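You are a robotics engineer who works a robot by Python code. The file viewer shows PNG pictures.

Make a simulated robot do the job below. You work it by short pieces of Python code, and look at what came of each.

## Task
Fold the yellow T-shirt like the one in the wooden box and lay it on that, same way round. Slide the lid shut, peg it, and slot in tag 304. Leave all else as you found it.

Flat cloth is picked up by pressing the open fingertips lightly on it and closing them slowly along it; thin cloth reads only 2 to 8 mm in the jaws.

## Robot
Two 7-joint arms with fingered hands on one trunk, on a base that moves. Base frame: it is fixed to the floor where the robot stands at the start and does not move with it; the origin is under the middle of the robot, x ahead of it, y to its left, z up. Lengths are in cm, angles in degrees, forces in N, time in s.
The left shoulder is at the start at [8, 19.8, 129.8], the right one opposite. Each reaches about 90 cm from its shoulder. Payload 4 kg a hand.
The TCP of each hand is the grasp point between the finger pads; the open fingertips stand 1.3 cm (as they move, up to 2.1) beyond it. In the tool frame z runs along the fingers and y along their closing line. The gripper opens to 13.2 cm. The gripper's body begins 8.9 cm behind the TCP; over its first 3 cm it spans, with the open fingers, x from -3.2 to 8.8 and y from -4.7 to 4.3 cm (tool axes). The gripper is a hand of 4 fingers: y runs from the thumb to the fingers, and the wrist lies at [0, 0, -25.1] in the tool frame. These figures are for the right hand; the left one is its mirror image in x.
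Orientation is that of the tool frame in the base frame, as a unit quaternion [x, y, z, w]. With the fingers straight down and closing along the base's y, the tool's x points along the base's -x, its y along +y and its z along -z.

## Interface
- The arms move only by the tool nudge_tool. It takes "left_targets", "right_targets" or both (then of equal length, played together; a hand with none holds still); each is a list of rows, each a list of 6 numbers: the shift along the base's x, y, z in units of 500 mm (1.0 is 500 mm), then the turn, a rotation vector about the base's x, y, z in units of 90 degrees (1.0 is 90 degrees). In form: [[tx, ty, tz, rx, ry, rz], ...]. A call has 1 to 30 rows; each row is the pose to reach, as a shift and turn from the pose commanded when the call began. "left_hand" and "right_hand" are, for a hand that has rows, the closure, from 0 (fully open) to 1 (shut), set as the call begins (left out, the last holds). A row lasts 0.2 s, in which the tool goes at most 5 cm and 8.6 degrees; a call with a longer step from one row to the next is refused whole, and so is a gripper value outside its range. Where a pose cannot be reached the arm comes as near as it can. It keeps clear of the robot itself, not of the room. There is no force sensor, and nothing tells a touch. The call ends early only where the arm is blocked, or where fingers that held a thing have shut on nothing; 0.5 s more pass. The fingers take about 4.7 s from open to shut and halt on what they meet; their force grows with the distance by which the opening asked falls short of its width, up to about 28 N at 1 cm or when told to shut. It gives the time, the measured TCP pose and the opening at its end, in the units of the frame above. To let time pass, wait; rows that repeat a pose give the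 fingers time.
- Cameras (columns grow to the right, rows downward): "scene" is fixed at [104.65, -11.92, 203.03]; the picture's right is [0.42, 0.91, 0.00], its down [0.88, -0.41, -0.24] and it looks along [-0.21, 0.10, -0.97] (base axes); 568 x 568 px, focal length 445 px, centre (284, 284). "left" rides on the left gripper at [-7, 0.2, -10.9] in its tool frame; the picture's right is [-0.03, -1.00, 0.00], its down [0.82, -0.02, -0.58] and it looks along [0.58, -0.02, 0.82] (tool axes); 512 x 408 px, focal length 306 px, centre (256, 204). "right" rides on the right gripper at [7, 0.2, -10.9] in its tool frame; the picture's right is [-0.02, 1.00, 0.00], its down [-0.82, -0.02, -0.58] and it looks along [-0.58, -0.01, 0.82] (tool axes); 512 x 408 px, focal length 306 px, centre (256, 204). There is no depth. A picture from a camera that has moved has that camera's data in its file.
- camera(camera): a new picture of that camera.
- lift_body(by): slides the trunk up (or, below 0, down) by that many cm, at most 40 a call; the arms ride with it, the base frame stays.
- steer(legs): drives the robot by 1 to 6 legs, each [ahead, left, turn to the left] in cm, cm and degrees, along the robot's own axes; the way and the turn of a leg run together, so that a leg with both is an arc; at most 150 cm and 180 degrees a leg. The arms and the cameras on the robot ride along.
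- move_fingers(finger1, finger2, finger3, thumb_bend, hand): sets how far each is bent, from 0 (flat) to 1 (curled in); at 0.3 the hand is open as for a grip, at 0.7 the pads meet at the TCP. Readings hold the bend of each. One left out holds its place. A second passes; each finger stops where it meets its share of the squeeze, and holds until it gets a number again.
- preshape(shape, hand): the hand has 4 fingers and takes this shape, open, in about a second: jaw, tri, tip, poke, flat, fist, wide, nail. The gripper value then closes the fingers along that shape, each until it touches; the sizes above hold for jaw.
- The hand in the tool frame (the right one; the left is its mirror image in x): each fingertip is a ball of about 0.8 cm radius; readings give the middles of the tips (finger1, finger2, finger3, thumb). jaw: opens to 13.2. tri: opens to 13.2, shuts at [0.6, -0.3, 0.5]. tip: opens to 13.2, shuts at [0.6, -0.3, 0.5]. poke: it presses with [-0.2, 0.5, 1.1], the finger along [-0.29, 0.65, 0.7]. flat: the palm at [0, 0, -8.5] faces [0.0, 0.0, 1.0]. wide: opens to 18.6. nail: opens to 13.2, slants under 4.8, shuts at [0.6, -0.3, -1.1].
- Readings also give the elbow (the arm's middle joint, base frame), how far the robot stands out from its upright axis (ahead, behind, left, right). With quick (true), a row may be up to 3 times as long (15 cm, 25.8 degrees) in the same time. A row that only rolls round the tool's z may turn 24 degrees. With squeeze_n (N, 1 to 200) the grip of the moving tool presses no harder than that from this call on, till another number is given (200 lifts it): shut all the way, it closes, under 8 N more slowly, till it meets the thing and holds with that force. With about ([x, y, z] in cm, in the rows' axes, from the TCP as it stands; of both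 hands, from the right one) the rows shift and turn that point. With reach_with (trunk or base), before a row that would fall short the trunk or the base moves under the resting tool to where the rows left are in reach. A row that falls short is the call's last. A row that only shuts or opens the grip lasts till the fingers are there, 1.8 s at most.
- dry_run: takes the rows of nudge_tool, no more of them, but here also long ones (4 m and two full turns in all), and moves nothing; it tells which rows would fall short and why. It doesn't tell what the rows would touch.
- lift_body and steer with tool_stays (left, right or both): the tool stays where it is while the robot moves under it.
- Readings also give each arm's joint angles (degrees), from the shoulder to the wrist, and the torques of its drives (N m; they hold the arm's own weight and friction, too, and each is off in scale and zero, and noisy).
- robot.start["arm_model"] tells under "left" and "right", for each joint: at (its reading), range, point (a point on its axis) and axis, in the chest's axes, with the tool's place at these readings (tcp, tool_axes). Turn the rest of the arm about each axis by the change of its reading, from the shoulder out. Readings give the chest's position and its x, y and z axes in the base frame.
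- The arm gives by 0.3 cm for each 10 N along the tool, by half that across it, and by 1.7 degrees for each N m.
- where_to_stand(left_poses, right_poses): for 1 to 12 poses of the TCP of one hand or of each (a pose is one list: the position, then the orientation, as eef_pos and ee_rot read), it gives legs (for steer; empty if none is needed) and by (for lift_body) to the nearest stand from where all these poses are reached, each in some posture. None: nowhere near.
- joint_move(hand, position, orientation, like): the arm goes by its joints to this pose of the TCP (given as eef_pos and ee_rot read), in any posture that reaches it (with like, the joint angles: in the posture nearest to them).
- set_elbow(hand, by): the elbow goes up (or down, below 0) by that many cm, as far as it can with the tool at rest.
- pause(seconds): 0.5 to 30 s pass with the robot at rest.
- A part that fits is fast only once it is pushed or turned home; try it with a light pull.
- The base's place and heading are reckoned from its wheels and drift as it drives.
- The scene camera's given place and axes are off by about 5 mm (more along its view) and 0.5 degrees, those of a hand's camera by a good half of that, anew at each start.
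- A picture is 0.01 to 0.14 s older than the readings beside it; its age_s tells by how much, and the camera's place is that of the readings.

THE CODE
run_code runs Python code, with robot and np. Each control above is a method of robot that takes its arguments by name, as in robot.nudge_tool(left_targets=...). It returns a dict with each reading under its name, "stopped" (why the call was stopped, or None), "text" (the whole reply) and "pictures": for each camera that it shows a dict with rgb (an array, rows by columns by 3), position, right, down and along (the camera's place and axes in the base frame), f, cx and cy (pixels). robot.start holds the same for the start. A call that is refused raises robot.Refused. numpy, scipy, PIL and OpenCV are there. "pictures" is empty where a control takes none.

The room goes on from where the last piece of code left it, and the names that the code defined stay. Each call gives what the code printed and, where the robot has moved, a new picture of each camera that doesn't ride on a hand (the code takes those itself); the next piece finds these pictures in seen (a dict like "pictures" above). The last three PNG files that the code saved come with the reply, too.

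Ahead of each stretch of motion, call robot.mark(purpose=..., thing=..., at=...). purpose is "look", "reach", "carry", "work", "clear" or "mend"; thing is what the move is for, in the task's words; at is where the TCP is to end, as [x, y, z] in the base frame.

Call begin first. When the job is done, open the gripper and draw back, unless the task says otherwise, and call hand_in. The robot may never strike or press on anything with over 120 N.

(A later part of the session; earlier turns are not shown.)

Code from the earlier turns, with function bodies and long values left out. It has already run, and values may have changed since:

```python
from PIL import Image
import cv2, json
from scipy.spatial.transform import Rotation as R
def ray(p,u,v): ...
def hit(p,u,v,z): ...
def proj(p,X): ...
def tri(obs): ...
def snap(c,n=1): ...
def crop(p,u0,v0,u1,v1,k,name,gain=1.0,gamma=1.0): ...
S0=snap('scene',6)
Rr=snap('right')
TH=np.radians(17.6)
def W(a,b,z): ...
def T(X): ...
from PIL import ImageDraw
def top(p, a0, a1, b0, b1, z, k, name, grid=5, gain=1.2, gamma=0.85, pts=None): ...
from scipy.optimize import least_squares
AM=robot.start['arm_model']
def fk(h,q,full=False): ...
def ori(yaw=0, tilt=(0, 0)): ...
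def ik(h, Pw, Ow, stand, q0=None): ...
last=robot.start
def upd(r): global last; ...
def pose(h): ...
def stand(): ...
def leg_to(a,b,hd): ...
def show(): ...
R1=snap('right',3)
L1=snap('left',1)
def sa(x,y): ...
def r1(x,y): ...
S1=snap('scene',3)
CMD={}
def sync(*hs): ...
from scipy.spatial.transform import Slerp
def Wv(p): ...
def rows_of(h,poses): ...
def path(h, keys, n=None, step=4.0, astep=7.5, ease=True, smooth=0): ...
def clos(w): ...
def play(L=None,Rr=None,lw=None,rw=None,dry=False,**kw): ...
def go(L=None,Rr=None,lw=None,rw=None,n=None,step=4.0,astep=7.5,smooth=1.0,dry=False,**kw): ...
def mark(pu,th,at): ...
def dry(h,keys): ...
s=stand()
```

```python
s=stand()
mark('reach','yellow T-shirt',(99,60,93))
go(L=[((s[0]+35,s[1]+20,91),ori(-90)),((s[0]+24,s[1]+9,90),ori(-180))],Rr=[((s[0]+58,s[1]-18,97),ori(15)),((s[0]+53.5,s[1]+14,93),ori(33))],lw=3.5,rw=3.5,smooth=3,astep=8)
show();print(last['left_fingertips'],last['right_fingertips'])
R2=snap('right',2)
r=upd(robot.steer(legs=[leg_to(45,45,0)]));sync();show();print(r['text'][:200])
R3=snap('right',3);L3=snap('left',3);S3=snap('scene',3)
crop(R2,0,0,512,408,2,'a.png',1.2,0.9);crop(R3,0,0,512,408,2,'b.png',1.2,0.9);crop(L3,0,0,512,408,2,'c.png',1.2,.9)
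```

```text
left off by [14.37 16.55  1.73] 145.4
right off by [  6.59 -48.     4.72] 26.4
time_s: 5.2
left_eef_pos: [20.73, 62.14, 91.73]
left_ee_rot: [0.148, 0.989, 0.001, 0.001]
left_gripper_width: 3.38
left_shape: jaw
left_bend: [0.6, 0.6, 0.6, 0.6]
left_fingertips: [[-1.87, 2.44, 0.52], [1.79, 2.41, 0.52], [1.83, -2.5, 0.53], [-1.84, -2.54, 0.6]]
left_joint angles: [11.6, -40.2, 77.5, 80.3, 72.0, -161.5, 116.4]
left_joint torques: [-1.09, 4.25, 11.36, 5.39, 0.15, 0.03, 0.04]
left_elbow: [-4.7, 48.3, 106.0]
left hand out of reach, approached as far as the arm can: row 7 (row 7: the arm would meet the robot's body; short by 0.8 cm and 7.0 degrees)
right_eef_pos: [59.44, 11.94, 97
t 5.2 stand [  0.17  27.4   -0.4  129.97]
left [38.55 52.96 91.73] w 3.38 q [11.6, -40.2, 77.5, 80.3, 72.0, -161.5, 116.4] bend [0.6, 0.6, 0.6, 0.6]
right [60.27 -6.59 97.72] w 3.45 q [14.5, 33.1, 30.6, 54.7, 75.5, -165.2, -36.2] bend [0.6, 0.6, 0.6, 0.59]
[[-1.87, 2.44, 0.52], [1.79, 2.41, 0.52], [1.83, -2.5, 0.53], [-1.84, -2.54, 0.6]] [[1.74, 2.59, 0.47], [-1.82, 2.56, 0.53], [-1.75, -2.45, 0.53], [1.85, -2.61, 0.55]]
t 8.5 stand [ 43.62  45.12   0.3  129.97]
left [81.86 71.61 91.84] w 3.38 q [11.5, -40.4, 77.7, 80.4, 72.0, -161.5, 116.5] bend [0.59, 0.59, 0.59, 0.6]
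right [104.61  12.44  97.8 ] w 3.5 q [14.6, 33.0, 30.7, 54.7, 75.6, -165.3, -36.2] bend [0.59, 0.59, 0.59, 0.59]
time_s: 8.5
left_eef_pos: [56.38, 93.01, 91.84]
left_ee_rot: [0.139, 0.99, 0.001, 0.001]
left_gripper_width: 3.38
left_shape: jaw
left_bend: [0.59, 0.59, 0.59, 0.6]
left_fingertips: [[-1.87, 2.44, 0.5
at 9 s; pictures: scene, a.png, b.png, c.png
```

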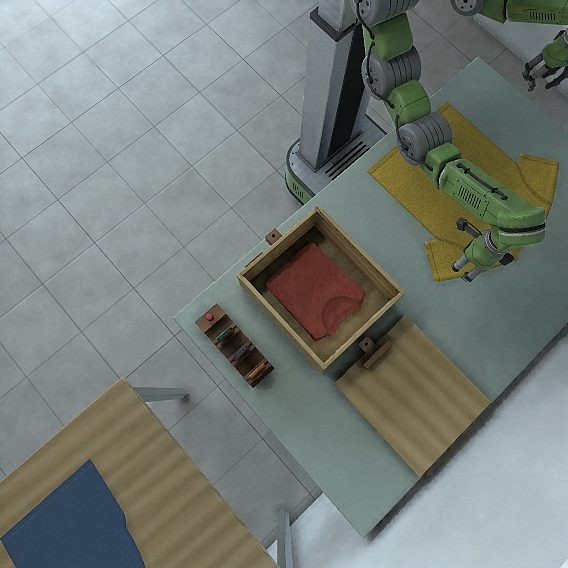

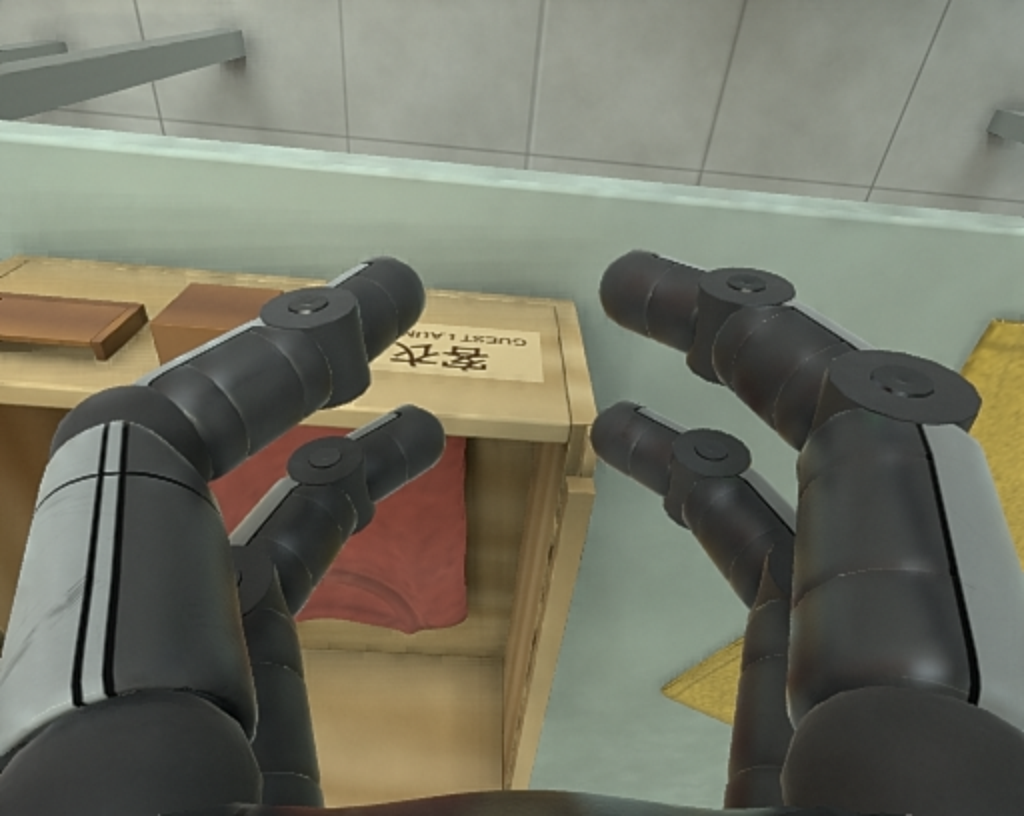

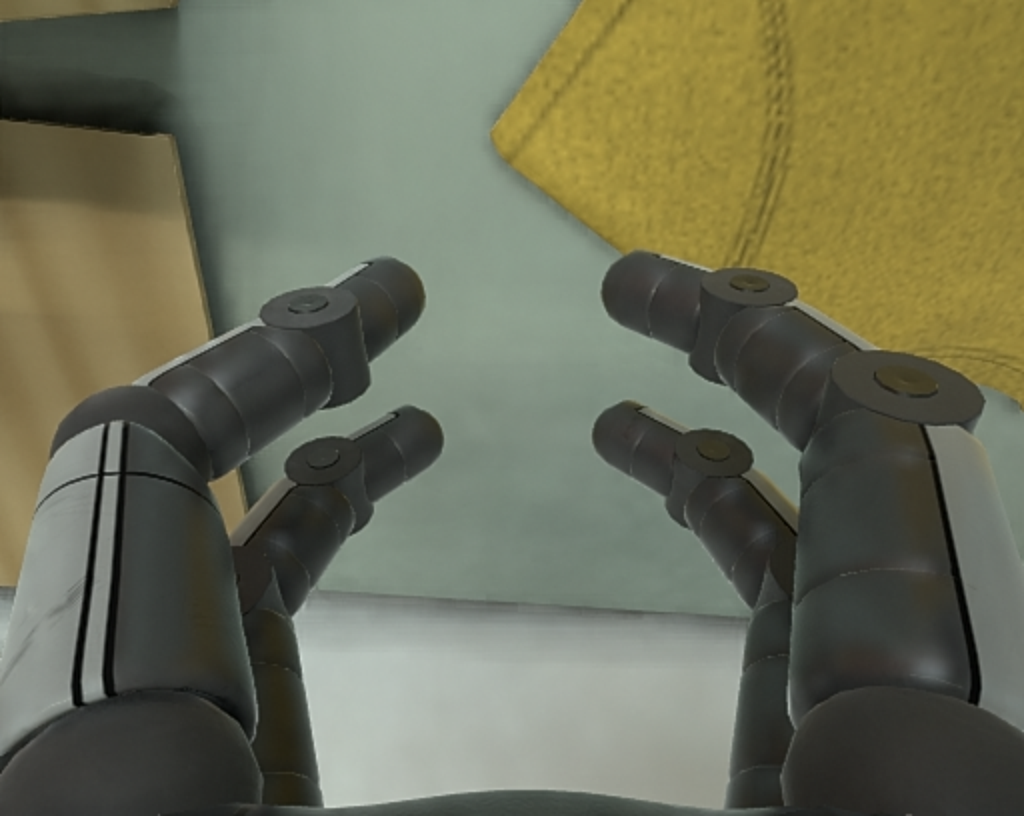

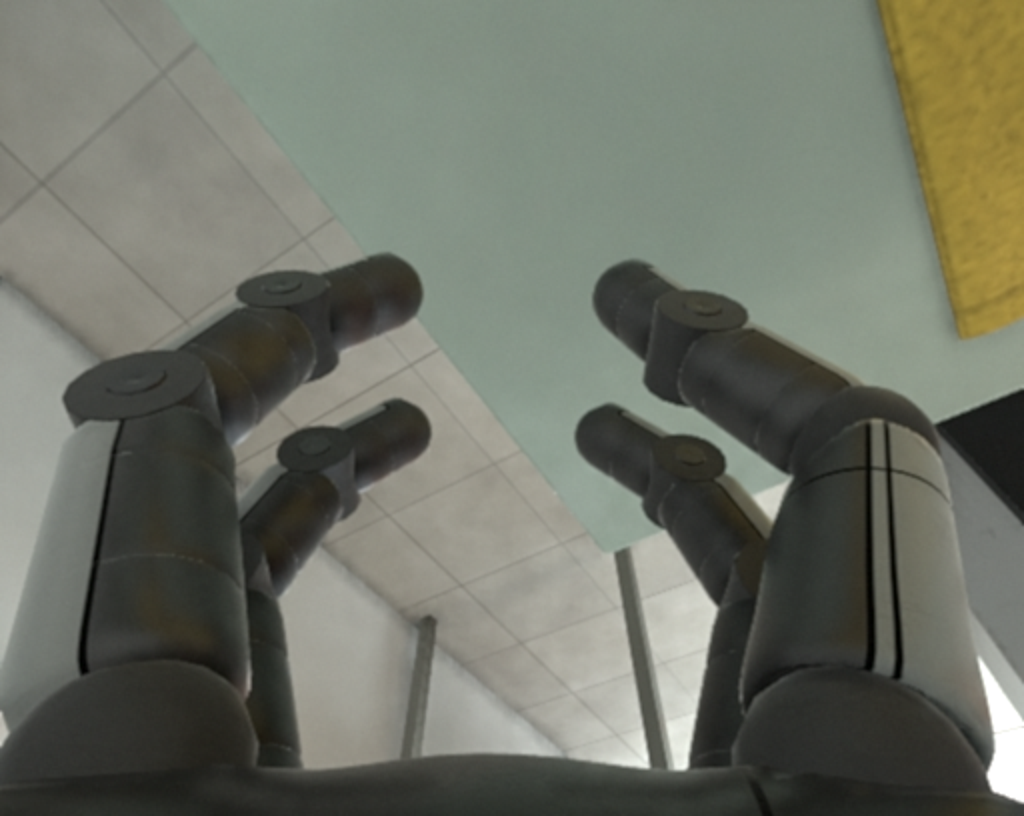

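```python
# ---- joint fit of cameras, stands and points; world = table frame
PIC={}
def reg(name,p,cam,st,rd=None):
    q=dict(p);q['cam']=cam;q['st']=st
    if cam!='scene':
        # tool pose from the camera's nominal mount
        q['tool']=None if rd is None else (np.array(rd[cam+'_eef_pos']),R.from_quat(rd[cam+'_ee_rot']),np.array(rd[cam+'_fingertips']))
    PIC[name]=q
reg('S0',S0,'scene',0);reg('R0',Rr,'right',0);reg('R1',R1,'right',1);reg('R2',R2,'right',1);reg('R3',R3,'right',2,last);reg('L3',L3,'left',2,last)
OBS=[];TIPS=[];STIP=[];CON=[]
def ob(pic,k,pts,off=(0,0),sd=0.6):
    for n,(x,y) in pts.items(): OBS.append((pic,n,off[0]+x/k,off[1]+y/k,sd))
ob('S0',7,dict(hole=(340,286),colR=(762,987),colL=(952,803),frTop=(83,565),lugR=(285,293),lugL=(350,235),flTop=(645,72)),(225,195),.5)
ob('S0',6,dict(hemR=(102,518),hemL=(584,100),slR=(507,1177),slL=(1254,467),cufR=(445,950),cufL=(1031,405),nkR=(1001,1056),nkL=(1151,908),pitR=(522,926),pitL=(1003,471)),(350,85),.4)
ob('S0',3,dict(tNR=(520,955),tNL=(1436,170),tFR=(1093,1613),lidNL=(1213,948)),sd=.7)
ob('R1',3,dict(hole=(932,484),colR=(770,922),colL=(985,918),frTop=(338,572),lugR=(858,437),lugL=(1012,430),frBot=(470,393),flBot=(1300,365),inFL=(1112,950),inFR=(613,958)))
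ob('R2',2,dict(flBot=(573,302),frBot=(22,257),colL=(412,633),inFL=(503,658),slR=(662,691),hemR=(992,321),lugR=(150,323),flTop=(597,425)))
ob('R3',2,dict(slR=(490,137),lidNL=(173,135)))
ob('L3',2,dict(hemL=(963,339),tNL=(605,553)))
ob('R0',2,dict(tNR=(795,335)),sd=1.5)
ONT={n:0.2 for n in 'hemR hemL slR slL cufR cufL nkR nkL pitR pitL'.split()};ONT.update({n:0 for n in 'tNR tNL tFR frBot flBot'.split()})
def tipobs(pic,k,pts):
    P,O,f=PIC[pic]['tool']
    for i,(x,y) in pts.items(): TIPS.append((pic,P+O.apply(f[i]),x/k,y/k))
for nm in ['R3','L3']:
    P,O,f=PIC[nm]['tool'];print(nm,proj(PIC[nm],P+O.apply(f))*2)
PAR=dict(scene=np.zeros(6),left=np.zeros(6),right=np.zeros(6),zt=np.array([78.]))
PT={}
def se2(v): return R.from_euler('z',v[2]-np.degrees(TH),degrees=True).as_matrix(),np.array([v[0],v[1],0])
def camw(p,par=None):
    par=par or PAR
    M=np.stack([p['right'],p['down'],p['along']],1);d=par[p['cam']]
    M2=R.from_matrix(M).as_matrix()@R.from_rotvec(np.radians(d[3:])).as_matrix();c=np.array(p['position'])+M@d[:3]
    Rs,ts=se2(par['st%d'%(0 if p['cam']=='scene' else p['st'])]);M2=Rs@M2
    q=dict(p);q.update(position=Rs@c+ts,right=M2[:,0],down=M2[:,1],along=M2[:,2]);return q
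STPOS={0:np.zeros(2),1:np.array([-8.1,26.2]),2:np.array(last['robot x, y, heading'][:2])}
def ba(verbose=True):
    for k in STPOS: PAR.setdefault('st%d'%k,PAR.get('st%d'%(k-1),np.zeros(3)).copy())
    for n in set(o[1] for o in OBS):
        if n not in PT:
            oo=[(camw(PIC[o[0]]),o[2],o[3]) for o in OBS if o[1]==n]
            PT[n]=hit(*oo[0],PAR['zt'][0]+ONT.get(n,5)) if (n in ONT or len(oo)<2) else tri(oo)[0]
    keys=list(PAR);names=list(PT)
    def unpack(x):
        par={};i=0
        for k in keys: par[k]=x[i:i+len(PAR[k])];i+=len(PAR[k])
        return par,dict(zip(names,x[i:].reshape(-1,3)))
    def f(x,det=False):
        par,pt=unpack(x);C={k:camw(p,par) for k,p in PIC.items()};r=[]
        for pic,n,u,v,sd in OBS:
            e=proj(C[pic],pt[n])-[u,v];r+=list(e/sd)
            if det and np.abs(e).max()>1.2:print('  res',pic,n,e)
        for pic,X,u,v in TIPS:
            Rs,ts=se2(par['st%d'%PIC[pic]['st']]);e=proj(C[pic],Rs@X+ts)-[u,v];r+=list(e/2.0)
            if det and np.abs(e).max()>2.5:print('  tip',pic,e)
        for st,X,u,v in STIP:
            Rs,ts=se2(par['st%d'%st]);e=proj(C['S0'],Rs@X+ts)-[u,v];r+=list(e/.7)
            if det:print('  stip',st,e)
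        for n,dz in ONT.items():
            if n in pt:r.append((pt[n][2]-par['zt'][0]-dz)/.08)
        r+=list(par['scene']/[.5,.5,.9,.5,.5,.5])
        for c in ['left','right']:r+=list(par[c]/[.3,.3,.4,.3,.3,.3])
        for k in STPOS:
            if k>0:
                X=np.r_[STPOS[k],0];A,ta=se2(par['st%d'%k]);B,tb=se2(par['st%d'%(k-1)])
                r+=list(((A@X+ta)-(B@X+tb))[:2]/.8)+[(par['st%d'%k][2]-par['st%d'%(k-1)][2])/.8]
        r+=[(pt['tNR'][0]-60)/.1,(pt['tNL'][0]-60)/.1,(pt['tNR'][1]+52)/.05,(pt['tFR'][1]+52)/.3]
        for c in CON:r+=list(c(pt))
        return np.array(r)
    x0=np.concatenate([PAR[k] for k in keys]+[PT[n] for n in names])
    s=least_squares(f,x0,loss='soft_l1',max_nfev=25);par,pt=unpack(s.x);PAR.update(par);PT.update(pt)
    cov=np.linalg.pinv(s.jac.T@s.jac);print('cost',s.cost,'zt',PAR['zt'],'+-',np.sqrt(cov[18,18]))
    if verbose: f(s.x,True);print(PAR)
P,O=np.array([65.79,-1.12,98.21]),R.from_quat([-0.148,0.989,-0.001,-0.001])
STIP+=[(1,P+O.apply([-1.76,-7.37,.56]),205+30.6,150+99.8),(1,P+O.apply([1.77,-7.35,.57]),205+21.0,150+88.8)]
st=robot.start
for h,pts in (('right',{0:(288,818),1:(305,858)}),('left',{2:(886,392),3:(869,362)})):
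    P,O=np.array(st[h+'_eef_pos']),R.from_quat(st[h+'_ee_rot']);print(h,proj(S0,P+O.apply(st[h+'_fingertips']))*3)
ba();print(PT)
```

```text
R3 [[639.07 289.26]
 [622.78 429.17]
 [409.3  430.88]
 [379.85 288.29]]
L3 [[397.7  286.61]
 [411.73 432.11]
 [620.48 437.64]
 [645.35 292.46]]
right [[311.23 832.81]
 [325.58 871.81]
 [151.08 947.04]
 [137.94 907.63]]
left [[1040.31  343.84]
 [1023.71  313.73]
 [ 882.76  371.56]
 [ 898.65  403.97]]
cost 9.57187325281814 zt [77.83] +- 0.30135560506726505
  stip 1 [-0.28 -0.43]
  stip 1 [0.25 0.44]
{'scene': array([-0.24, -0.06, -0.07, -0.23,  0.18,  0.08]), 'left': array([ 0.  , -0.08,  0.02, -0.02,  0.  , -0.15]), 'right': array([ 0.2 ,  0.05, -0.01,  0.47, -0.32, -0.03]), 'zt': array([77.83]), 'st0': array([-0.52,  0.16,  0.31]), 'st1': array([-1.47,  0.16, -0.06]), 'st2': array([-1.22, -0.44, -0.06])}
{'frTop': array([ 65.8 , -31.72,  89.82]), 'nkR': array([114.63,  33.12,  78.03]), 'cufR': array([92.56, 16.95, 78.03]), 'frBot': array([ 65.86, -31.67,  77.81]), 'lidNL': array([103.73,  -3.37,  79.09]), 'hemR': array([64.81, 20.74, 78.05]), 'inFL': array([97.62, -3.76, 78.89]), 'tNR': array([ 59.99, -52.01,  77.82]), 'tNL': array([60.01, 77.66, 77.81]), 'pitR': array([94.27, 20.68, 78.03]), 'lugR': array([ 62.79, -18.79,  89.39]), 'slL': array([102.61,  67.  ,  78.03]), 'slR': array([102.53,  10.84,  78.03]), 'inFR': array([ 82.9 , -27.24,  89.07]), 'colR': array([ 94.37, -22.02,  79.14]), 'colL': array([ 94.12, -11.12,  79.38]), 'cufL': array([92.53, 61.17, 78.03]), 'pitL': array([94.03, 57.21, 78.03]), 'nkL': array([114.62,  44.46,  78.03]), 'flBot': array([65.85, -2.45, 77.83]), 'flTop': array([65.53, -2.49, 89.67]), 'hemL': array([64.54, 57.24, 78.05]), 'lugL': array([ 62.74, -15.27,  89.48]), 'hole': array([ 64.04, -17.02,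  89.5 ]), 'tFR': array([136.72, -51.75,  77.83])}
at 9 s; pictures: none, as the robot has not moved
```

```python
tipobs('R3',2,{0:(636,286),1:(619,428),2:(417,432),3:(389,293)});tipobs('L3',2,{0:(387,290),1:(402,430),2:(604,435),3:(628,296)})
OBS[:]=[o for o in OBS if o[1]!='inFR'];PT.pop('inFR')
ba()
CUR=2
def Wv(p):
    Rs,ts=se2(PAR['st%d'%CUR]);return Rs.T@(np.array(p,float)-ts)
def W(a,b,z): return Wv([a,b,z])
def T(X):
    Rs,ts=se2(PAR['st%d'%CUR]);return np.array(X,float)@Rs.T+ts
def Rw(): return R.from_matrix(se2(PAR['st%d'%CUR])[0])
def ori(yaw=0,tilt=(0,0)): return R.from_rotvec(np.radians([tilt[0],tilt[1],0]))*R.from_euler('z',yaw,degrees=True)*R.from_quat([0,1,0,0])
def pose(h): return T(last[h+'_eef_pos']),Rw()*R.from_quat(last[h+'_ee_rot'])
def stand():
    x,y,hd=last['robot x, y, heading'];t=T([x,y,0.]);return np.array([t[0],t[1],hd-np.degrees(TH)+PAR['st%d'%CUR][2],last['chest position'][2]])
def rows_of(h,poses,frm=None):
    p0,o0=frm or CMD[h];Q=Rw().inv()
    return [list(map(float,np.r_[Q.apply(np.array(p)-p0)/50,Q.apply((o*o0.inv()).as_rotvec())/(np.pi/2)])) for p,o in poses]
def ik(h,Pw,Ow,stand,q0=None):
    Rc=R.from_euler('z',stand[2],degrees=True).as_matrix();c=np.array([stand[0],stand[1],stand[3]])
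    P=Rc.T@(np.array(Pw)-c);O=Rc.T@Ow.as_matrix()
    rg=np.array(AM[h]['range']);q0=np.array(last[h+'_joint angles'] if q0 is None else q0,float)
    def f(q):
        p,o=fk(h,q);return np.r_[p-P,np.degrees(R.from_matrix(o@O.T).as_rotvec())*.5,(q-q0)*.002]
    s=least_squares(f,np.clip(q0,rg[:,0]+2.1,rg[:,1]-2.1),bounds=(rg[:,0]+2,rg[:,1]-2),max_nfev=60)
    return s.x,np.linalg.norm(s.fun[:6]),fk(h,s.x,True)[2]@Rc.T+c
def cam(c,n=2,name=None):
    p=snap(c,n);p['cam']=c;p['st']=CUR
    if name: reg(name,p,c,CUR,last)
    return camw(p)
def top(p,a0,a1,b0,b1,z,k,name=None,grid=5,gain=1.2,gamma=0.85,pts=None):
    H=int((a1-a0)*k);Wd=int((b1-b0)*k)
    A,B=np.meshgrid(a1-(np.arange(H)+.5)/k,b1-(np.arange(Wd)+.5)/k,indexing='ij')
    X=np.stack([A,B,np.full_like(A,z)],-1);uv=proj(p,X).astype(np.float32);uv[((X-p['position'])@p['along'])<=0]=-100
    im=cv2.remap(p['rgb'].astype(np.float32),uv[...,0]-.5,uv[...,1]-.5,cv2.INTER_CUBIC)
    im=(255*np.clip(im*gain/255,0,1)**gamma).astype(np.uint8)
    I=Image.fromarray(im);d=ImageDraw.Draw(I,'RGBA')
    if grid:
        for a in np.arange(np.ceil(a0/grid)*grid,a1,grid):
            y=(a1-a)*k;d.line([(0,y),(Wd,y)],fill=(255,255,255,60));d.text((2,y),'%g'%a,fill=(255,255,255,255))
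        for b in np.arange(np.ceil(b0/grid)*grid,b1,grid):
            x=(b1-b)*k;d.line([(x,0),(x,H)],fill=(255,255,255,60));d.text((x+2,2),'%g'%b,fill=(255,255,255,255))
    for q in (pts if pts is not None else []):
        x=(b1-q[1])*k;y=(a1-q[0])*k;d.ellipse([x-3,y-3,x+3,y+3],outline=(255,0,0,255))
    if name:I.save(name)
    return I
class Short(Exception):pass
def check(L,Rr):
    n=len(L if L is not None else Rr);idx=list(range(n)) if n<=30 else [int(round(x)) for x in np.linspace(0,n-1,30)]
    a={}
    if L is not None:a['left_targets']=rows_of('left',[L[i] for i in idx])
    if Rr is not None:a['right_targets']=rows_of('right',[Rr[i] for i in idx])
    t=robot.dry_run(**a)['text'];ls=[l for l in t.split('\n') if 'fingertips' not in l]
    return ('fall short' not in t),' | '.join(ls)
def play(L=None,Rr=None,lw=None,rw=None,dry=False,force=False,**kw):
    n=len(L if L is not None else Rr);r=None
    ok,t=check(L,Rr)
    if dry: print(n,'rows:',t);return ok
    if not ok and not force: raise Short('dry run: '+t)
    for i in range(0,n,30):
        a=dict(kw)
        if L is not None:a['left_targets']=rows_of('left',L[i:i+30])
        if Rr is not None:a['right_targets']=rows_of('right',Rr[i:i+30])
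        if lw is not None and i==0:a['left_hand']=clos(lw)
        if rw is not None and i==0:a['right_hand']=clos(rw)
        r=upd(robot.nudge_tool(**a));bad=bool(r.get('stopped')) or 'out of reach' in r['text']
        for h,Q in (('left',L),('right',Rr)):
            if Q is not None:
                CMD[h]=Q[i:i+30][-1];p,o=pose(h)
                e=p-CMD[h][0];ea=np.degrees((o*CMD[h][1].inv()).magnitude())
                if np.linalg.norm(e)>.3 or ea>1.5:print(h,'off by',e,round(ea,1))
        if bad:
            print(r['text']);sync();raise Short('call ended early')
    return r
def tips(h):
    p,o=pose(h);return p+o.apply(last[h+'_fingertips'])
sync();show();print(PT)
top(camw(PIC['S0']),62,102,-36,2,80.2,30,'a.png',grid=2)
top(camw(PIC['R1']),62,102,-36,2,80.2,30,'b.png',grid=2)
go(L=[((79,66,86),ori(-70)),((67,54.3,83),ori(-180))],Rr=[((102,30,91),ori(18)),((99,58,86),ori(33)),((99.3,61.5,84),ori(33))],smooth=3,astep=8,dry=True)
```

```text
cost 13.812159140482485 zt [78.18] +- 0.21159300124985586
  stip 1 [ 0.2  -0.35]
  stip 1 [0.75 0.54]
{'scene': array([-0.27, -0.03, -0.14, -0.17,  0.08,  0.1 ]), 'left': array([ 0.28, -0.  , -0.34, -0.05,  0.05, -0.15]), 'right': array([ 0.04,  0.13, -0.31,  0.44, -0.31,  0.01]), 'zt': array([78.18]), 'st0': array([-0.36,  0.29,  0.31]), 'st1': array([-1.43,  0.28, -0.09]), 'st2': array([-1.22, -0.34, -0.11])}
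t 8.5 stand [ 42.47  44.71   0.19 129.97]
left [80.77 71.12 91.84] w 3.38 q [11.5, -40.4, 77.7, 80.4, 72.0, -161.5, 116.5] bend [0.59, 0.59, 0.59, 0.6]
right [103.41  11.91  97.8 ] w 3.5 q [14.6, 33.0, 30.7, 54.7, 75.6, -165.3, -36.2] bend [0.59, 0.59, 0.59, 0.59]
{'frTop': array([ 65.74, -31.8 ,  90.08]), 'nkR': array([114.49,  32.88,  78.38]), 'cufR': array([92.5 , 16.79, 78.38]), 'frBot': array([ 65.77, -31.7 ,  78.16]), 'lidNL': array([103.63,  -3.48,  79.43]), 'hemR': array([64.77, 20.63, 78.41]), 'inFL': array([97.53, -3.87, 79.24]), 'tNR': array([ 59.99, -52.01,  78.18]), 'tNL': array([60.01, 77.39, 78.16]), 'pitR': array([94.2 , 20.5 , 78.38]), 'lugR': array([ 62.73, -18.85,  89.68]), 'slL': array([102.51,  66.66,  78.38]), 'slR': array([102.44,  10.71,  78.39]), 'colR': array([ 94.31, -22.09,  79.45]), 'colL': array([ 94.06, -11.21,  79.71]), 'cufL': array([92.46, 60.86, 78.38]), 'pitL': array([93.96, 56.91, 78.38]), 'nkL': array([114.48,  44.18,  78.38]), 'flBot': array([65.79, -2.54, 78.18]), 'flTop': array([65.52, -2.56, 89.93]), 'hemL': array([64.54, 56.97, 78.41]), 'lugL': array([ 62.72, -15.31,  89.68]), 'hole': array([ 64.02, -17.06,  89.71]), 'tFR': array([136.53, -51.73,  78.18])}
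23 rows: every row is in reach
at 9 s; pictures: scene, a.png, b.png
```

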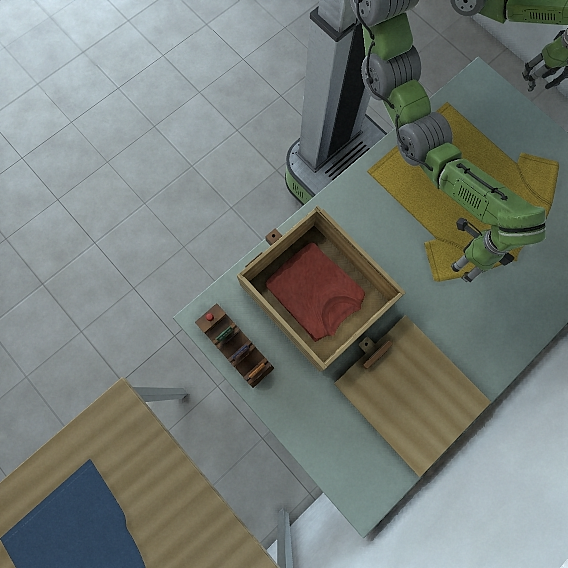

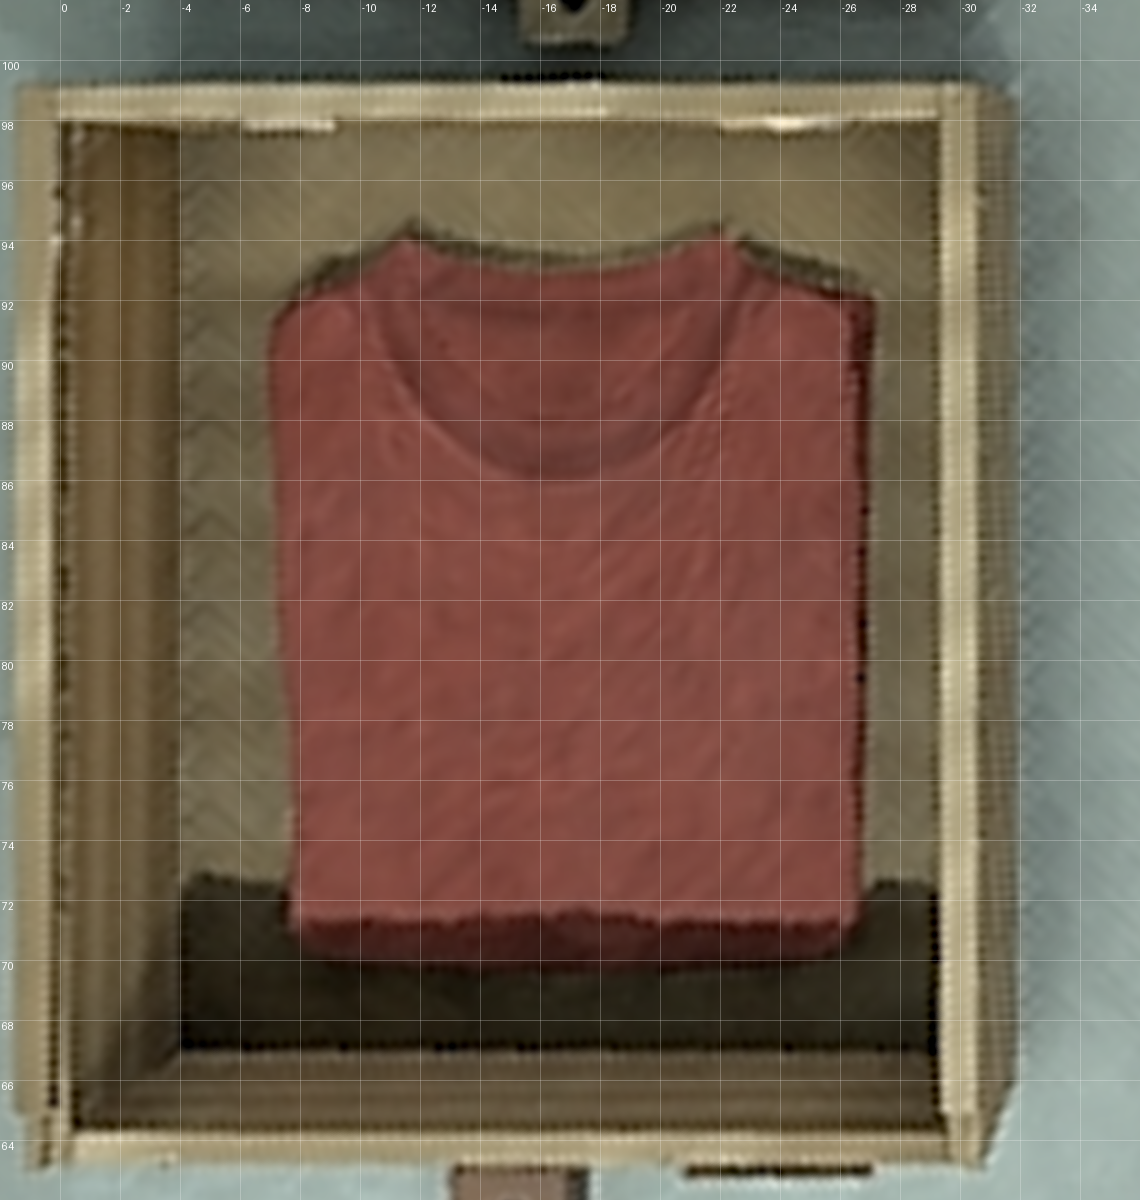

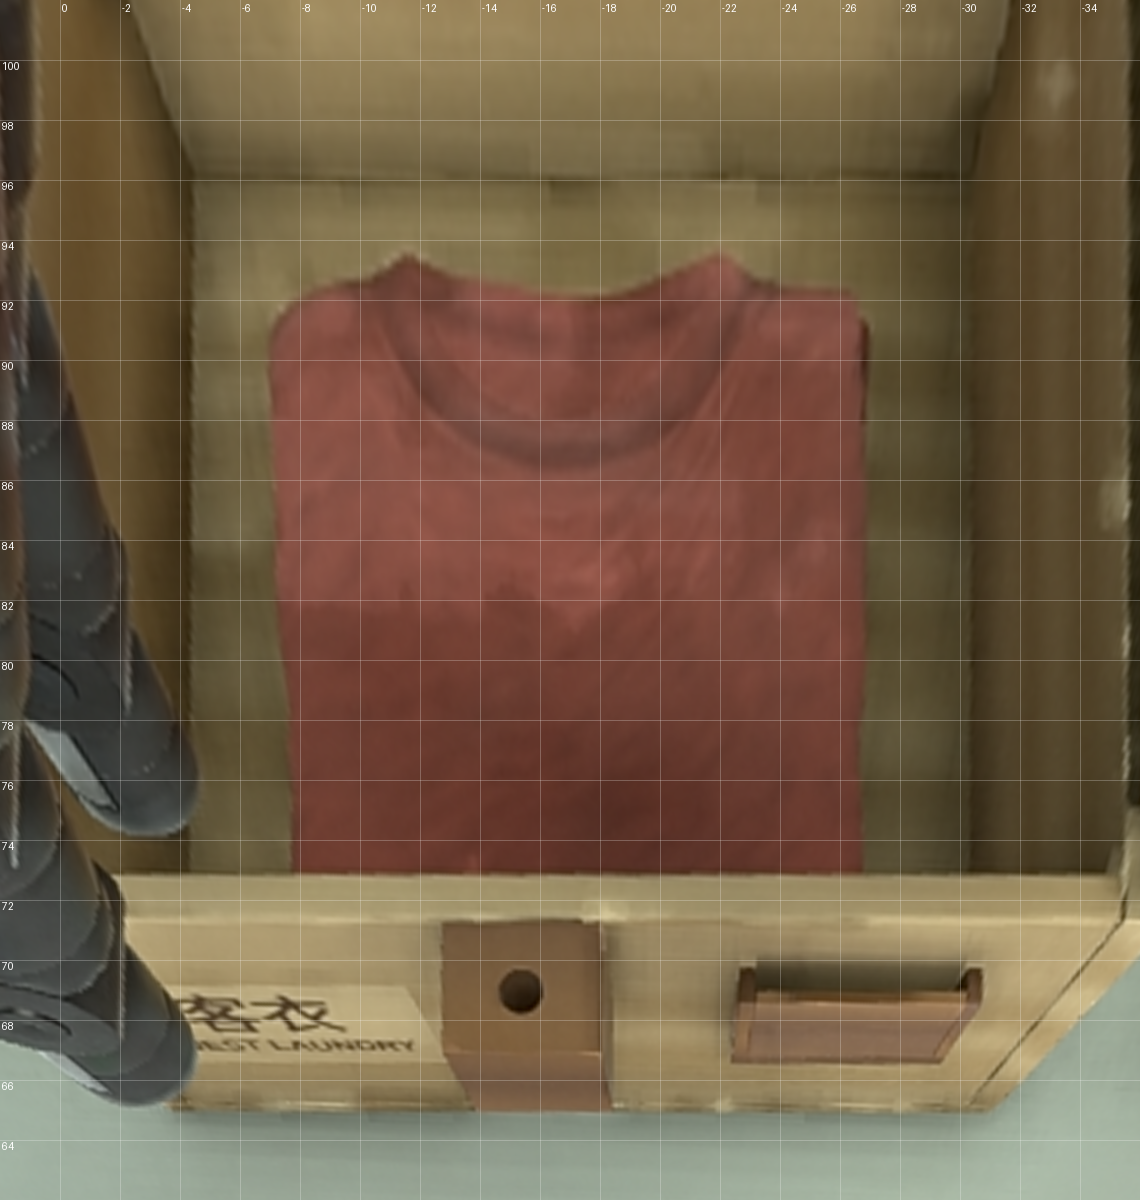

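```python
mark('reach','yellow T-shirt',(99.3,61.5,84))
go(L=[((79,66,86),ori(-70)),((67,54.3,83.5),ori(-180))],Rr=[((102,30,91),ori(18)),((99,58,86),ori(33)),((99.3,61.5,84),ori(33))],smooth=3,astep=8)
show();print(tips('left'),tips('right'))
R4=cam('right',3,'R4');L4=cam('left',3,'L4')
crop(R4,0,0,512,408,2,'a.png',1.2,0.9);crop(L4,0,0,512,408,2,'b.png',1.2,0.9)
for p in (R4,L4): print({n:(proj(p,PT[n])*2).round(0) for n in ['slL','cufL','pitL','hemL','nkL']})
```

```text
t 14.2 stand [ 42.48  44.72   0.19 129.89]
left [67.19 54.36 83.43] w 3.38 q [-33.2, -44.3, 38.0, 117.8, 57.8, -145.4, 1.0] bend [0.59, 0.59, 0.59, 0.6]
right [99.42 61.47 83.82] w 3.5 q [-36.2, 58.2, 2.5, 23.0, 31.3, -101.2, -55.1] bend [0.59, 0.59, 0.59, 0.59]
[[65.33 51.91 82.9 ]
 [68.99 51.95 82.91]
 [69.01 56.86 82.91]
 [65.34 56.89 82.83]] [[ 96.55  62.69  83.36]
 [ 99.54  64.61  83.27]
 [102.22  60.37  83.28]
 [ 99.29  58.27  83.29]]
{'slL': array([597., 428.]), 'cufL': array([650.,  25.]), 'pitL': array([469., -17.]), 'hemL': array([-15137.,  33013.]), 'nkL': array([-178.,  388.])}
{'slL': array([685., 819.]), 'cufL': array([613., 736.]), 'pitL': array([536., 749.]), 'hemL': array([602., 188.]), 'nkL': array([346., 885.])}
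at 14 s; pictures: scene, a.png, b.png
```

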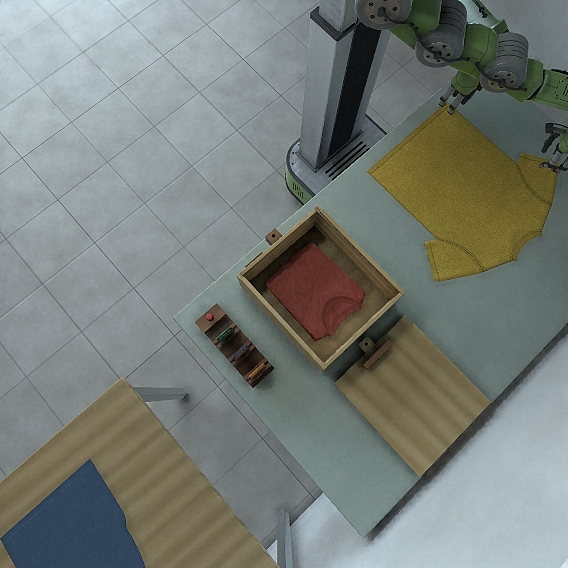

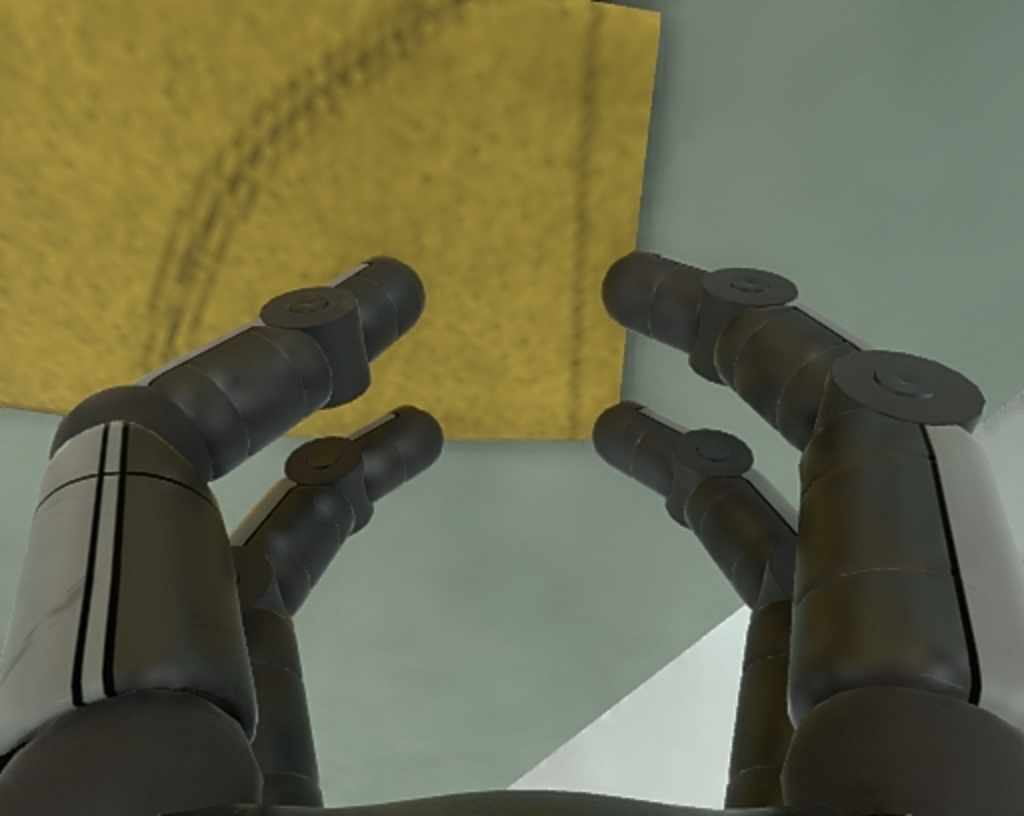

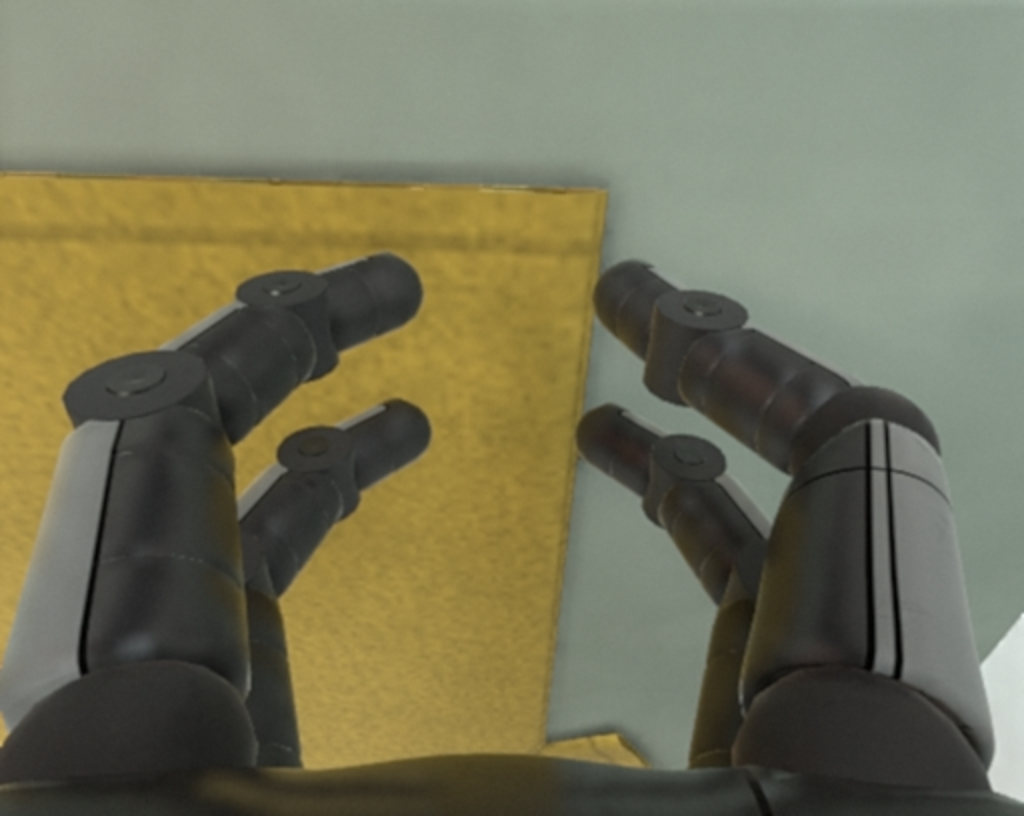

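```python
ob('R4',2,dict(cufL=(661,13)));ob('R4',2,dict(slL=(615,440)),sd=1.5);ob('L4',2,dict(hemL=(608,190),cufL=(617,734),pitL=(543,742)))
cw={h:(Wv(CMD[h][0]),Rw().inv()*CMD[h][1]) for h in CMD}
def refit(v=True):
    cw={h:(Wv(CMD[h][0]),Rw().inv()*CMD[h][1]) for h in CMD}
    ba(v)
    for h in cw:CMD[h]=(T(cw[h][0]),Rw()*cw[h][1])
refit();show();print({n:PT[n] for n in ['slL','cufL','pitL','hemL','hemR','nkL','nkR','slR','cufR']})
zt=PAR['zt'][0]
a=top(camw(PIC['R4']),90,106,54,70,zt+.2,40,grid=1,pts=tips('right'));b=top(camw(PIC['L4']),60,76,46,62,zt+.2,40,grid=1,pts=tips('left'))
def side(ims,name):
    I=Image.new('RGB',(sum(i.width for i in ims),max(i.height for i in ims)));x=0
    for i in ims:I.paste(i,(x,0));x+=i.width
    I.save(name)
side([a,b],'a.png')
```

```text
cost 21.75025602074117 zt [78.22] +- 0.1722670740378932
  res R4 slL [-1.15 -1.96]
  tip R3 [-2.79 -1.95]
  stip 1 [ 0.17 -0.54]
  stip 1 [0.71 0.32]
{'scene': array([-0.74, -0.04, -0.14, -0.18,  0.32,  0.  ]), 'left': array([ 0.31, -0.07, -0.39, -0.33, -0.14, -0.17]), 'right': array([ 0.03,  0.1 , -0.22,  0.32, -0.22,  0.05]), 'zt': array([78.22]), 'st0': array([-0.42,  0.32,  0.27]), 'st1': array([-1.52,  0.29, -0.13]), 'st2': array([-1.31, -0.14, -0.26])}
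t 14.2 stand [ 42.51  44.8    0.04 129.89]
left [67.24 54.38 83.43] w 3.38 q [-33.2, -44.3, 38.0, 117.8, 57.8, -145.4, 1.0] bend [0.59, 0.59, 0.59, 0.6]
right [99.49 61.41 83.82] w 3.5 q [-36.2, 58.2, 2.5, 23.0, 31.3, -101.2, -55.1] bend [0.59, 0.59, 0.59, 0.59]
{'slL': array([102.58,  67.24,  78.41]), 'cufL': array([92.29, 60.9 , 78.53]), 'pitL': array([93.85, 57.16, 78.33]), 'hemL': array([64.62, 57.12, 78.48]), 'hemR': array([64.77, 20.61, 78.44]), 'nkL': array([114.51,  44.39,  78.42]), 'nkR': array([114.51,  33.04,  78.42]), 'slR': array([102.44,  10.7 ,  78.44]), 'cufR': array([92.47, 16.86, 78.42])}
at 14 s; pictures: a.png
```

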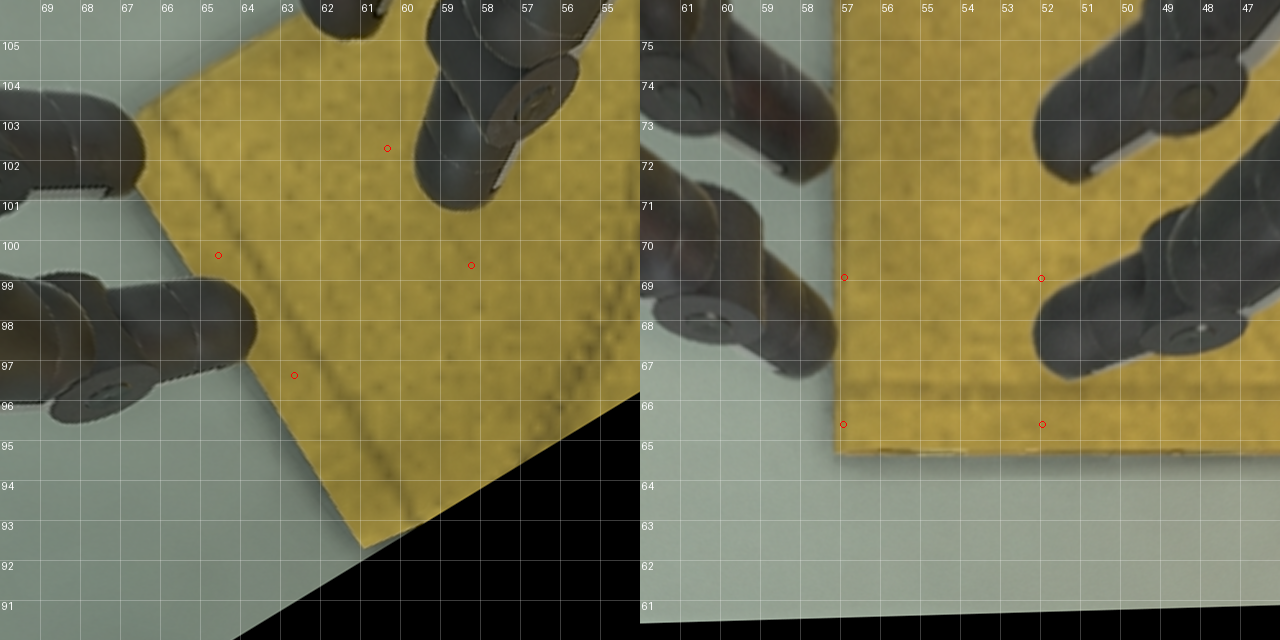

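```python
def feel():
    for h in ['left','right']:
        p,o=pose(h);print(h,'cmd',CMD[h][0],'is',p,'tipz',tips(h)[:,2],'w',last[h+'_gripper_width'],'tq',last[h+'_joint torques'],'ft',np.array(last[h+'_fingertips'])[:,1:].ravel())
mark('reach','yellow T-shirt',(99.2,61.7,79.6))
feel()
go(L=[((67.2,54.2,79.7),ori(-180))],Rr=[((99.2,61.7,79.7),ori(33))],n=6)
feel();show()
R5=cam('right',1);L5=cam('left',1)
def im(p,k=2,gain=1.2,gamma=.9):
    a=(255*np.clip(p['rgb']*gain/255,0,1)**gamma).astype(np.uint8);return Image.fromarray(a).resize((int(a.shape[1]*k),int(a.shape[0]*k)),Image.BICUBIC)
side([im(L5,1.7),im(R5,1.7)],'a.png')
```

```text
left cmd [67.05 54.32 83.5 ] is [67.24 54.38 83.43] tipz [82.9  82.91 82.91 82.83] w 3.38 tq [-0.46, 0.34, 7.44, 5.77, 0.11, 0.07, 0.03] ft [ 2.44  0.52  2.41  0.52 -2.5   0.53 -2.54  0.6 ]
right cmd [99.37 61.44 84.  ] is [99.49 61.41 83.82] tipz [83.36 83.27 83.28 83.29] w 3.5 tq [0.05, 18.92, 5.93, 5.93, 0.07, 0.17, -0.28] ft [ 2.59  0.47  2.56  0.53 -2.45  0.53 -2.61  0.55]
Traceback (most recent call last):
  File "code15", line 7, in <module>
    go(L=[((67.2,54.2,79.7),ori(-180))],Rr=[((99.2,61.7,79.7),ori(33))],n=6)
    ~~^^^^^^^^^^^^^^^^^^^^^^^^^^^^^^^^^^^^^^^^^^^^^^^^^^^^^^^^^^^^^^^^^^^^^^
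  File "code8", line 48, in go
    return play(None if L is None else path('left',L,n,step,astep,smooth=smooth),None if Rr is None else path('right',Rr,n,step,astep,smooth=smooth),lw,rw,dry,**kw)
  File "code12", line 59, in play
    if not ok and not force: raise Short('dry run: '+t)
                             ^^^^^^^^^^^^^^^^^^^^^^^^^^
Short: dry run: right hand would fall short: row 4, 5, 6 (row 4: the arm is stretched; short by 0.9 cm and 0.0 degrees; the last pose is in reach with the trunk moved by -5.0 cm; with reach_with the robot looks for a place from which the rows are in reach)
at 14 s; pictures: scene
```

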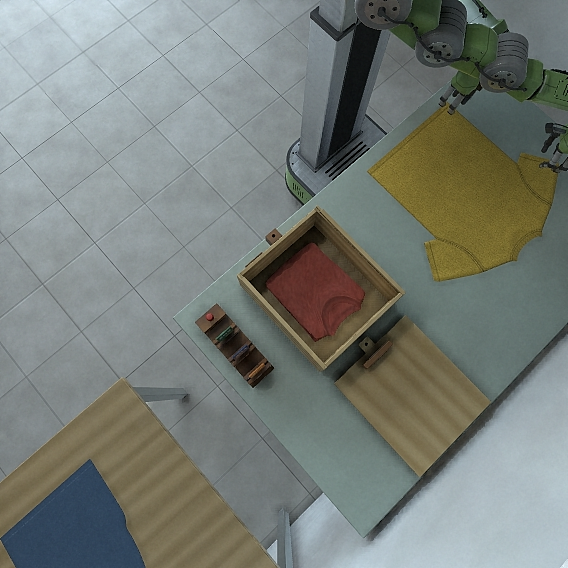

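```python
def lift(by,**kw):
    z0=last['chest position'][2];r=upd(robot.lift_body(by=by,**kw))
    for h in CMD:
        if kw.get('tool_stays') not in (h,'both'):CMD[h]=(CMD[h][0]+[0,0,by],CMD[h][1])
    print('chest',z0,'->',last['chest position'][2]);return r
lift(-3.3);feel()
go(L=[((67.2,54.2,79.75),ori(-180))],Rr=[((99.2,61.7,79.85),ori(33))],n=3)
feel();show()
R5=cam('right',1);L5=cam('left',1)
def im(p,k=2,gain=1.2,gamma=.9):
    a=(255*np.clip(p['rgb']*gain/255,0,1)**gamma).astype(np.uint8);return Image.fromarray(a).resize((int(a.shape[1]*k),int(a.shape[0]*k)),Image.BICUBIC)
side([im(L5,1.7),im(R5,1.7)],'a.png')
```

```text
chest 129.89 -> 126.59
left cmd [67.05 54.32 80.2 ] is [67.24 54.31 80.12] tipz [79.59 79.6  79.6  79.52] w 3.38 tq [-1.14, 0.55, 6.88, 5.4, -0.04, 0.15, 0.03] ft [ 2.44  0.52  2.41  0.52 -2.5   0.53 -2.54  0.6 ]
right cmd [99.37 61.44 80.7 ] is [99.55 61.46 80.56] tipz [80.09 80.02 80.03 80.02] w 3.5 tq [0.49, 18.53, 5.82, 5.52, 0.03, 0.19, -0.29] ft [ 2.59  0.47  2.56  0.53 -2.45  0.53 -2.61  0.55]
left cmd [67.2  54.2  79.75] is [67.39 54.22 79.69] tipz [79.16 79.17 79.17 79.09] w 3.38 tq [-0.03, -0.54, 6.54, 5.78, -0.02, 0.16, 0.03] ft [ 2.44  0.52  2.41  0.52 -2.5   0.53 -2.54  0.6 ]
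right cmd [99.2  61.7  79.85] is [99.36 61.74 79.74] tipz [79.28 79.19 79.2  79.21] w 3.5 tq [0.19, 17.99, 5.89, 5.84, 0.14, 0.14, -0.25] ft [ 2.59  0.47  2.56  0.53 -2.45  0.53 -2.61  0.55]
t 16.2 stand [ 42.51  44.8    0.04 126.6 ]
left [67.39 54.22 79.69] w 3.38 q [-33.2, -43.6, 37.2, 117.4, 56.8, -144.0, 0.0] bend [0.59, 0.59, 0.59, 0.6]
right [99.36 61.74 79.74] w 3.5 q [-36.6, 62.3, -2.9, 21.7, 29.6, -97.5, -56.5] bend [0.59, 0.6, 0.59, 0.59]
at 16 s; pictures: scene, a.png
```

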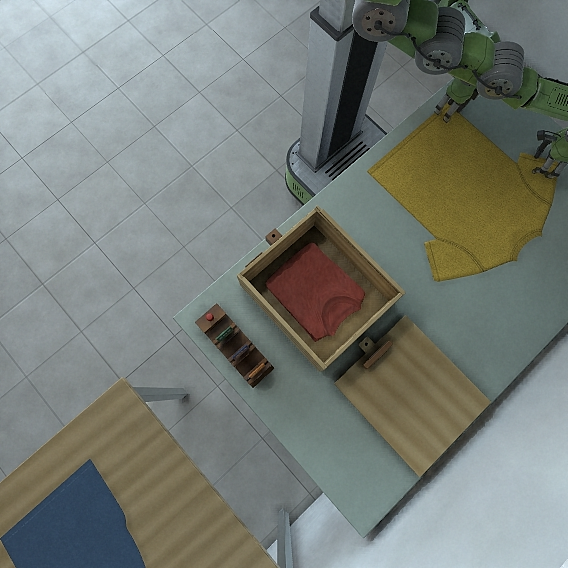

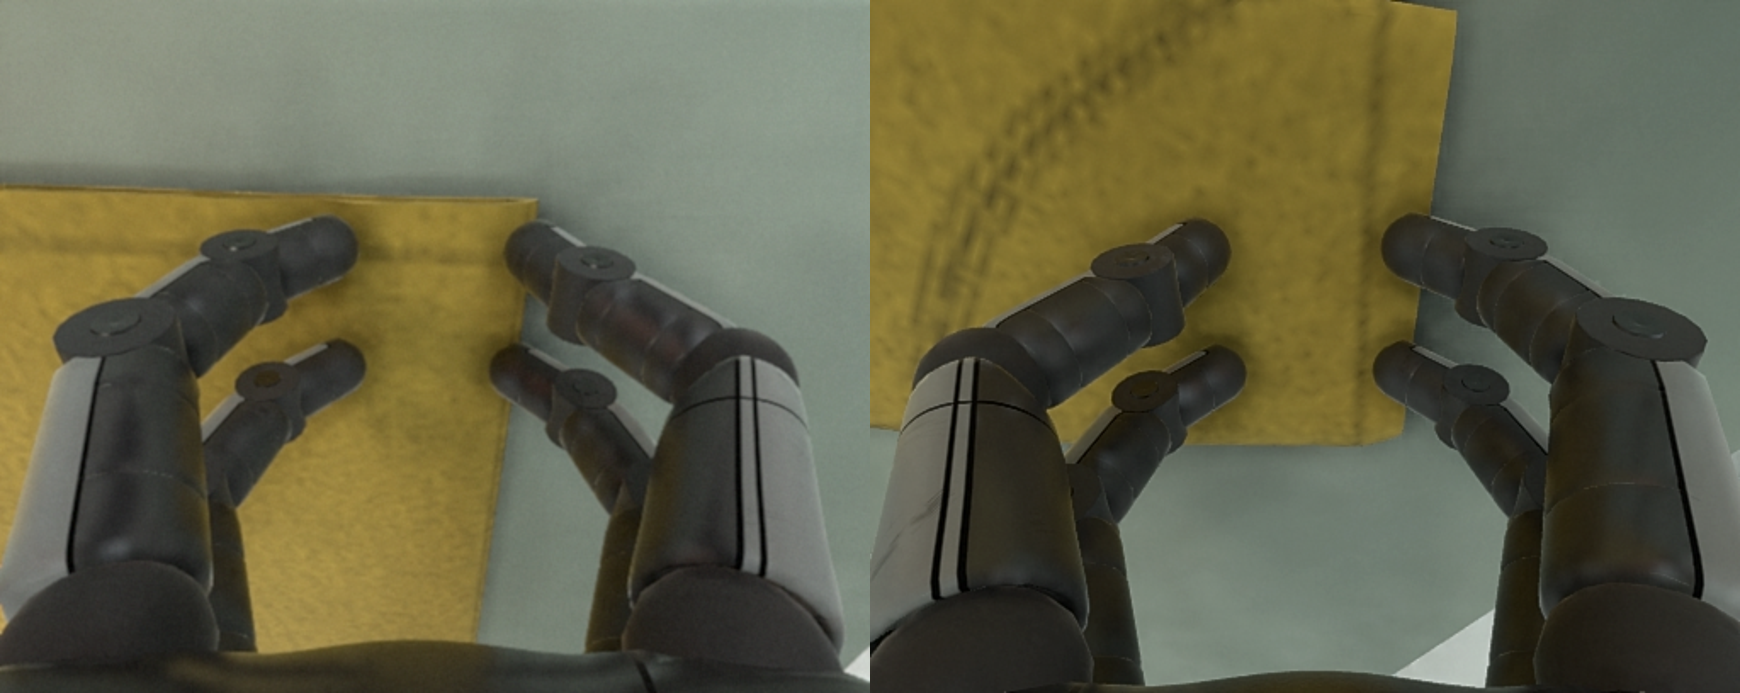

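```python
def step(L=None,Rr=None,n=1,lw=None,rw=None,**kw):
    f=lambda h,d:None if d is None else [(CMD[h][0]+np.array(d,float)*(i+1)/n,CMD[h][1]) for i in range(n)]
    return play(f('left',L),f('right',Rr),lw,rw,**kw)
step([0,0,-.3],[0,0,-.3]);feel()
```

```text
left cmd [67.2  54.2  79.45] is [67.41 54.17 79.58] tipz [79.06 79.07 79.05 78.97] w 3.4 tq [-0.03, -0.76, 4.99, 4.02, -0.05, -0.09, -0.02] ft [ 2.44  0.52  2.41  0.52 -2.5   0.53 -2.54  0.6 ]
right cmd [99.2  61.7  79.55] is [99.38 61.76 79.65] tipz [79.18 79.11 79.12 79.11] w 3.5 tq [0.49, 17.65, 4.91, 4.39, 0.04, 0.22, -0.33] ft [ 2.59  0.47  2.56  0.53 -2.45  0.53 -2.61  0.55]
at 17 s; pictures: scene
```

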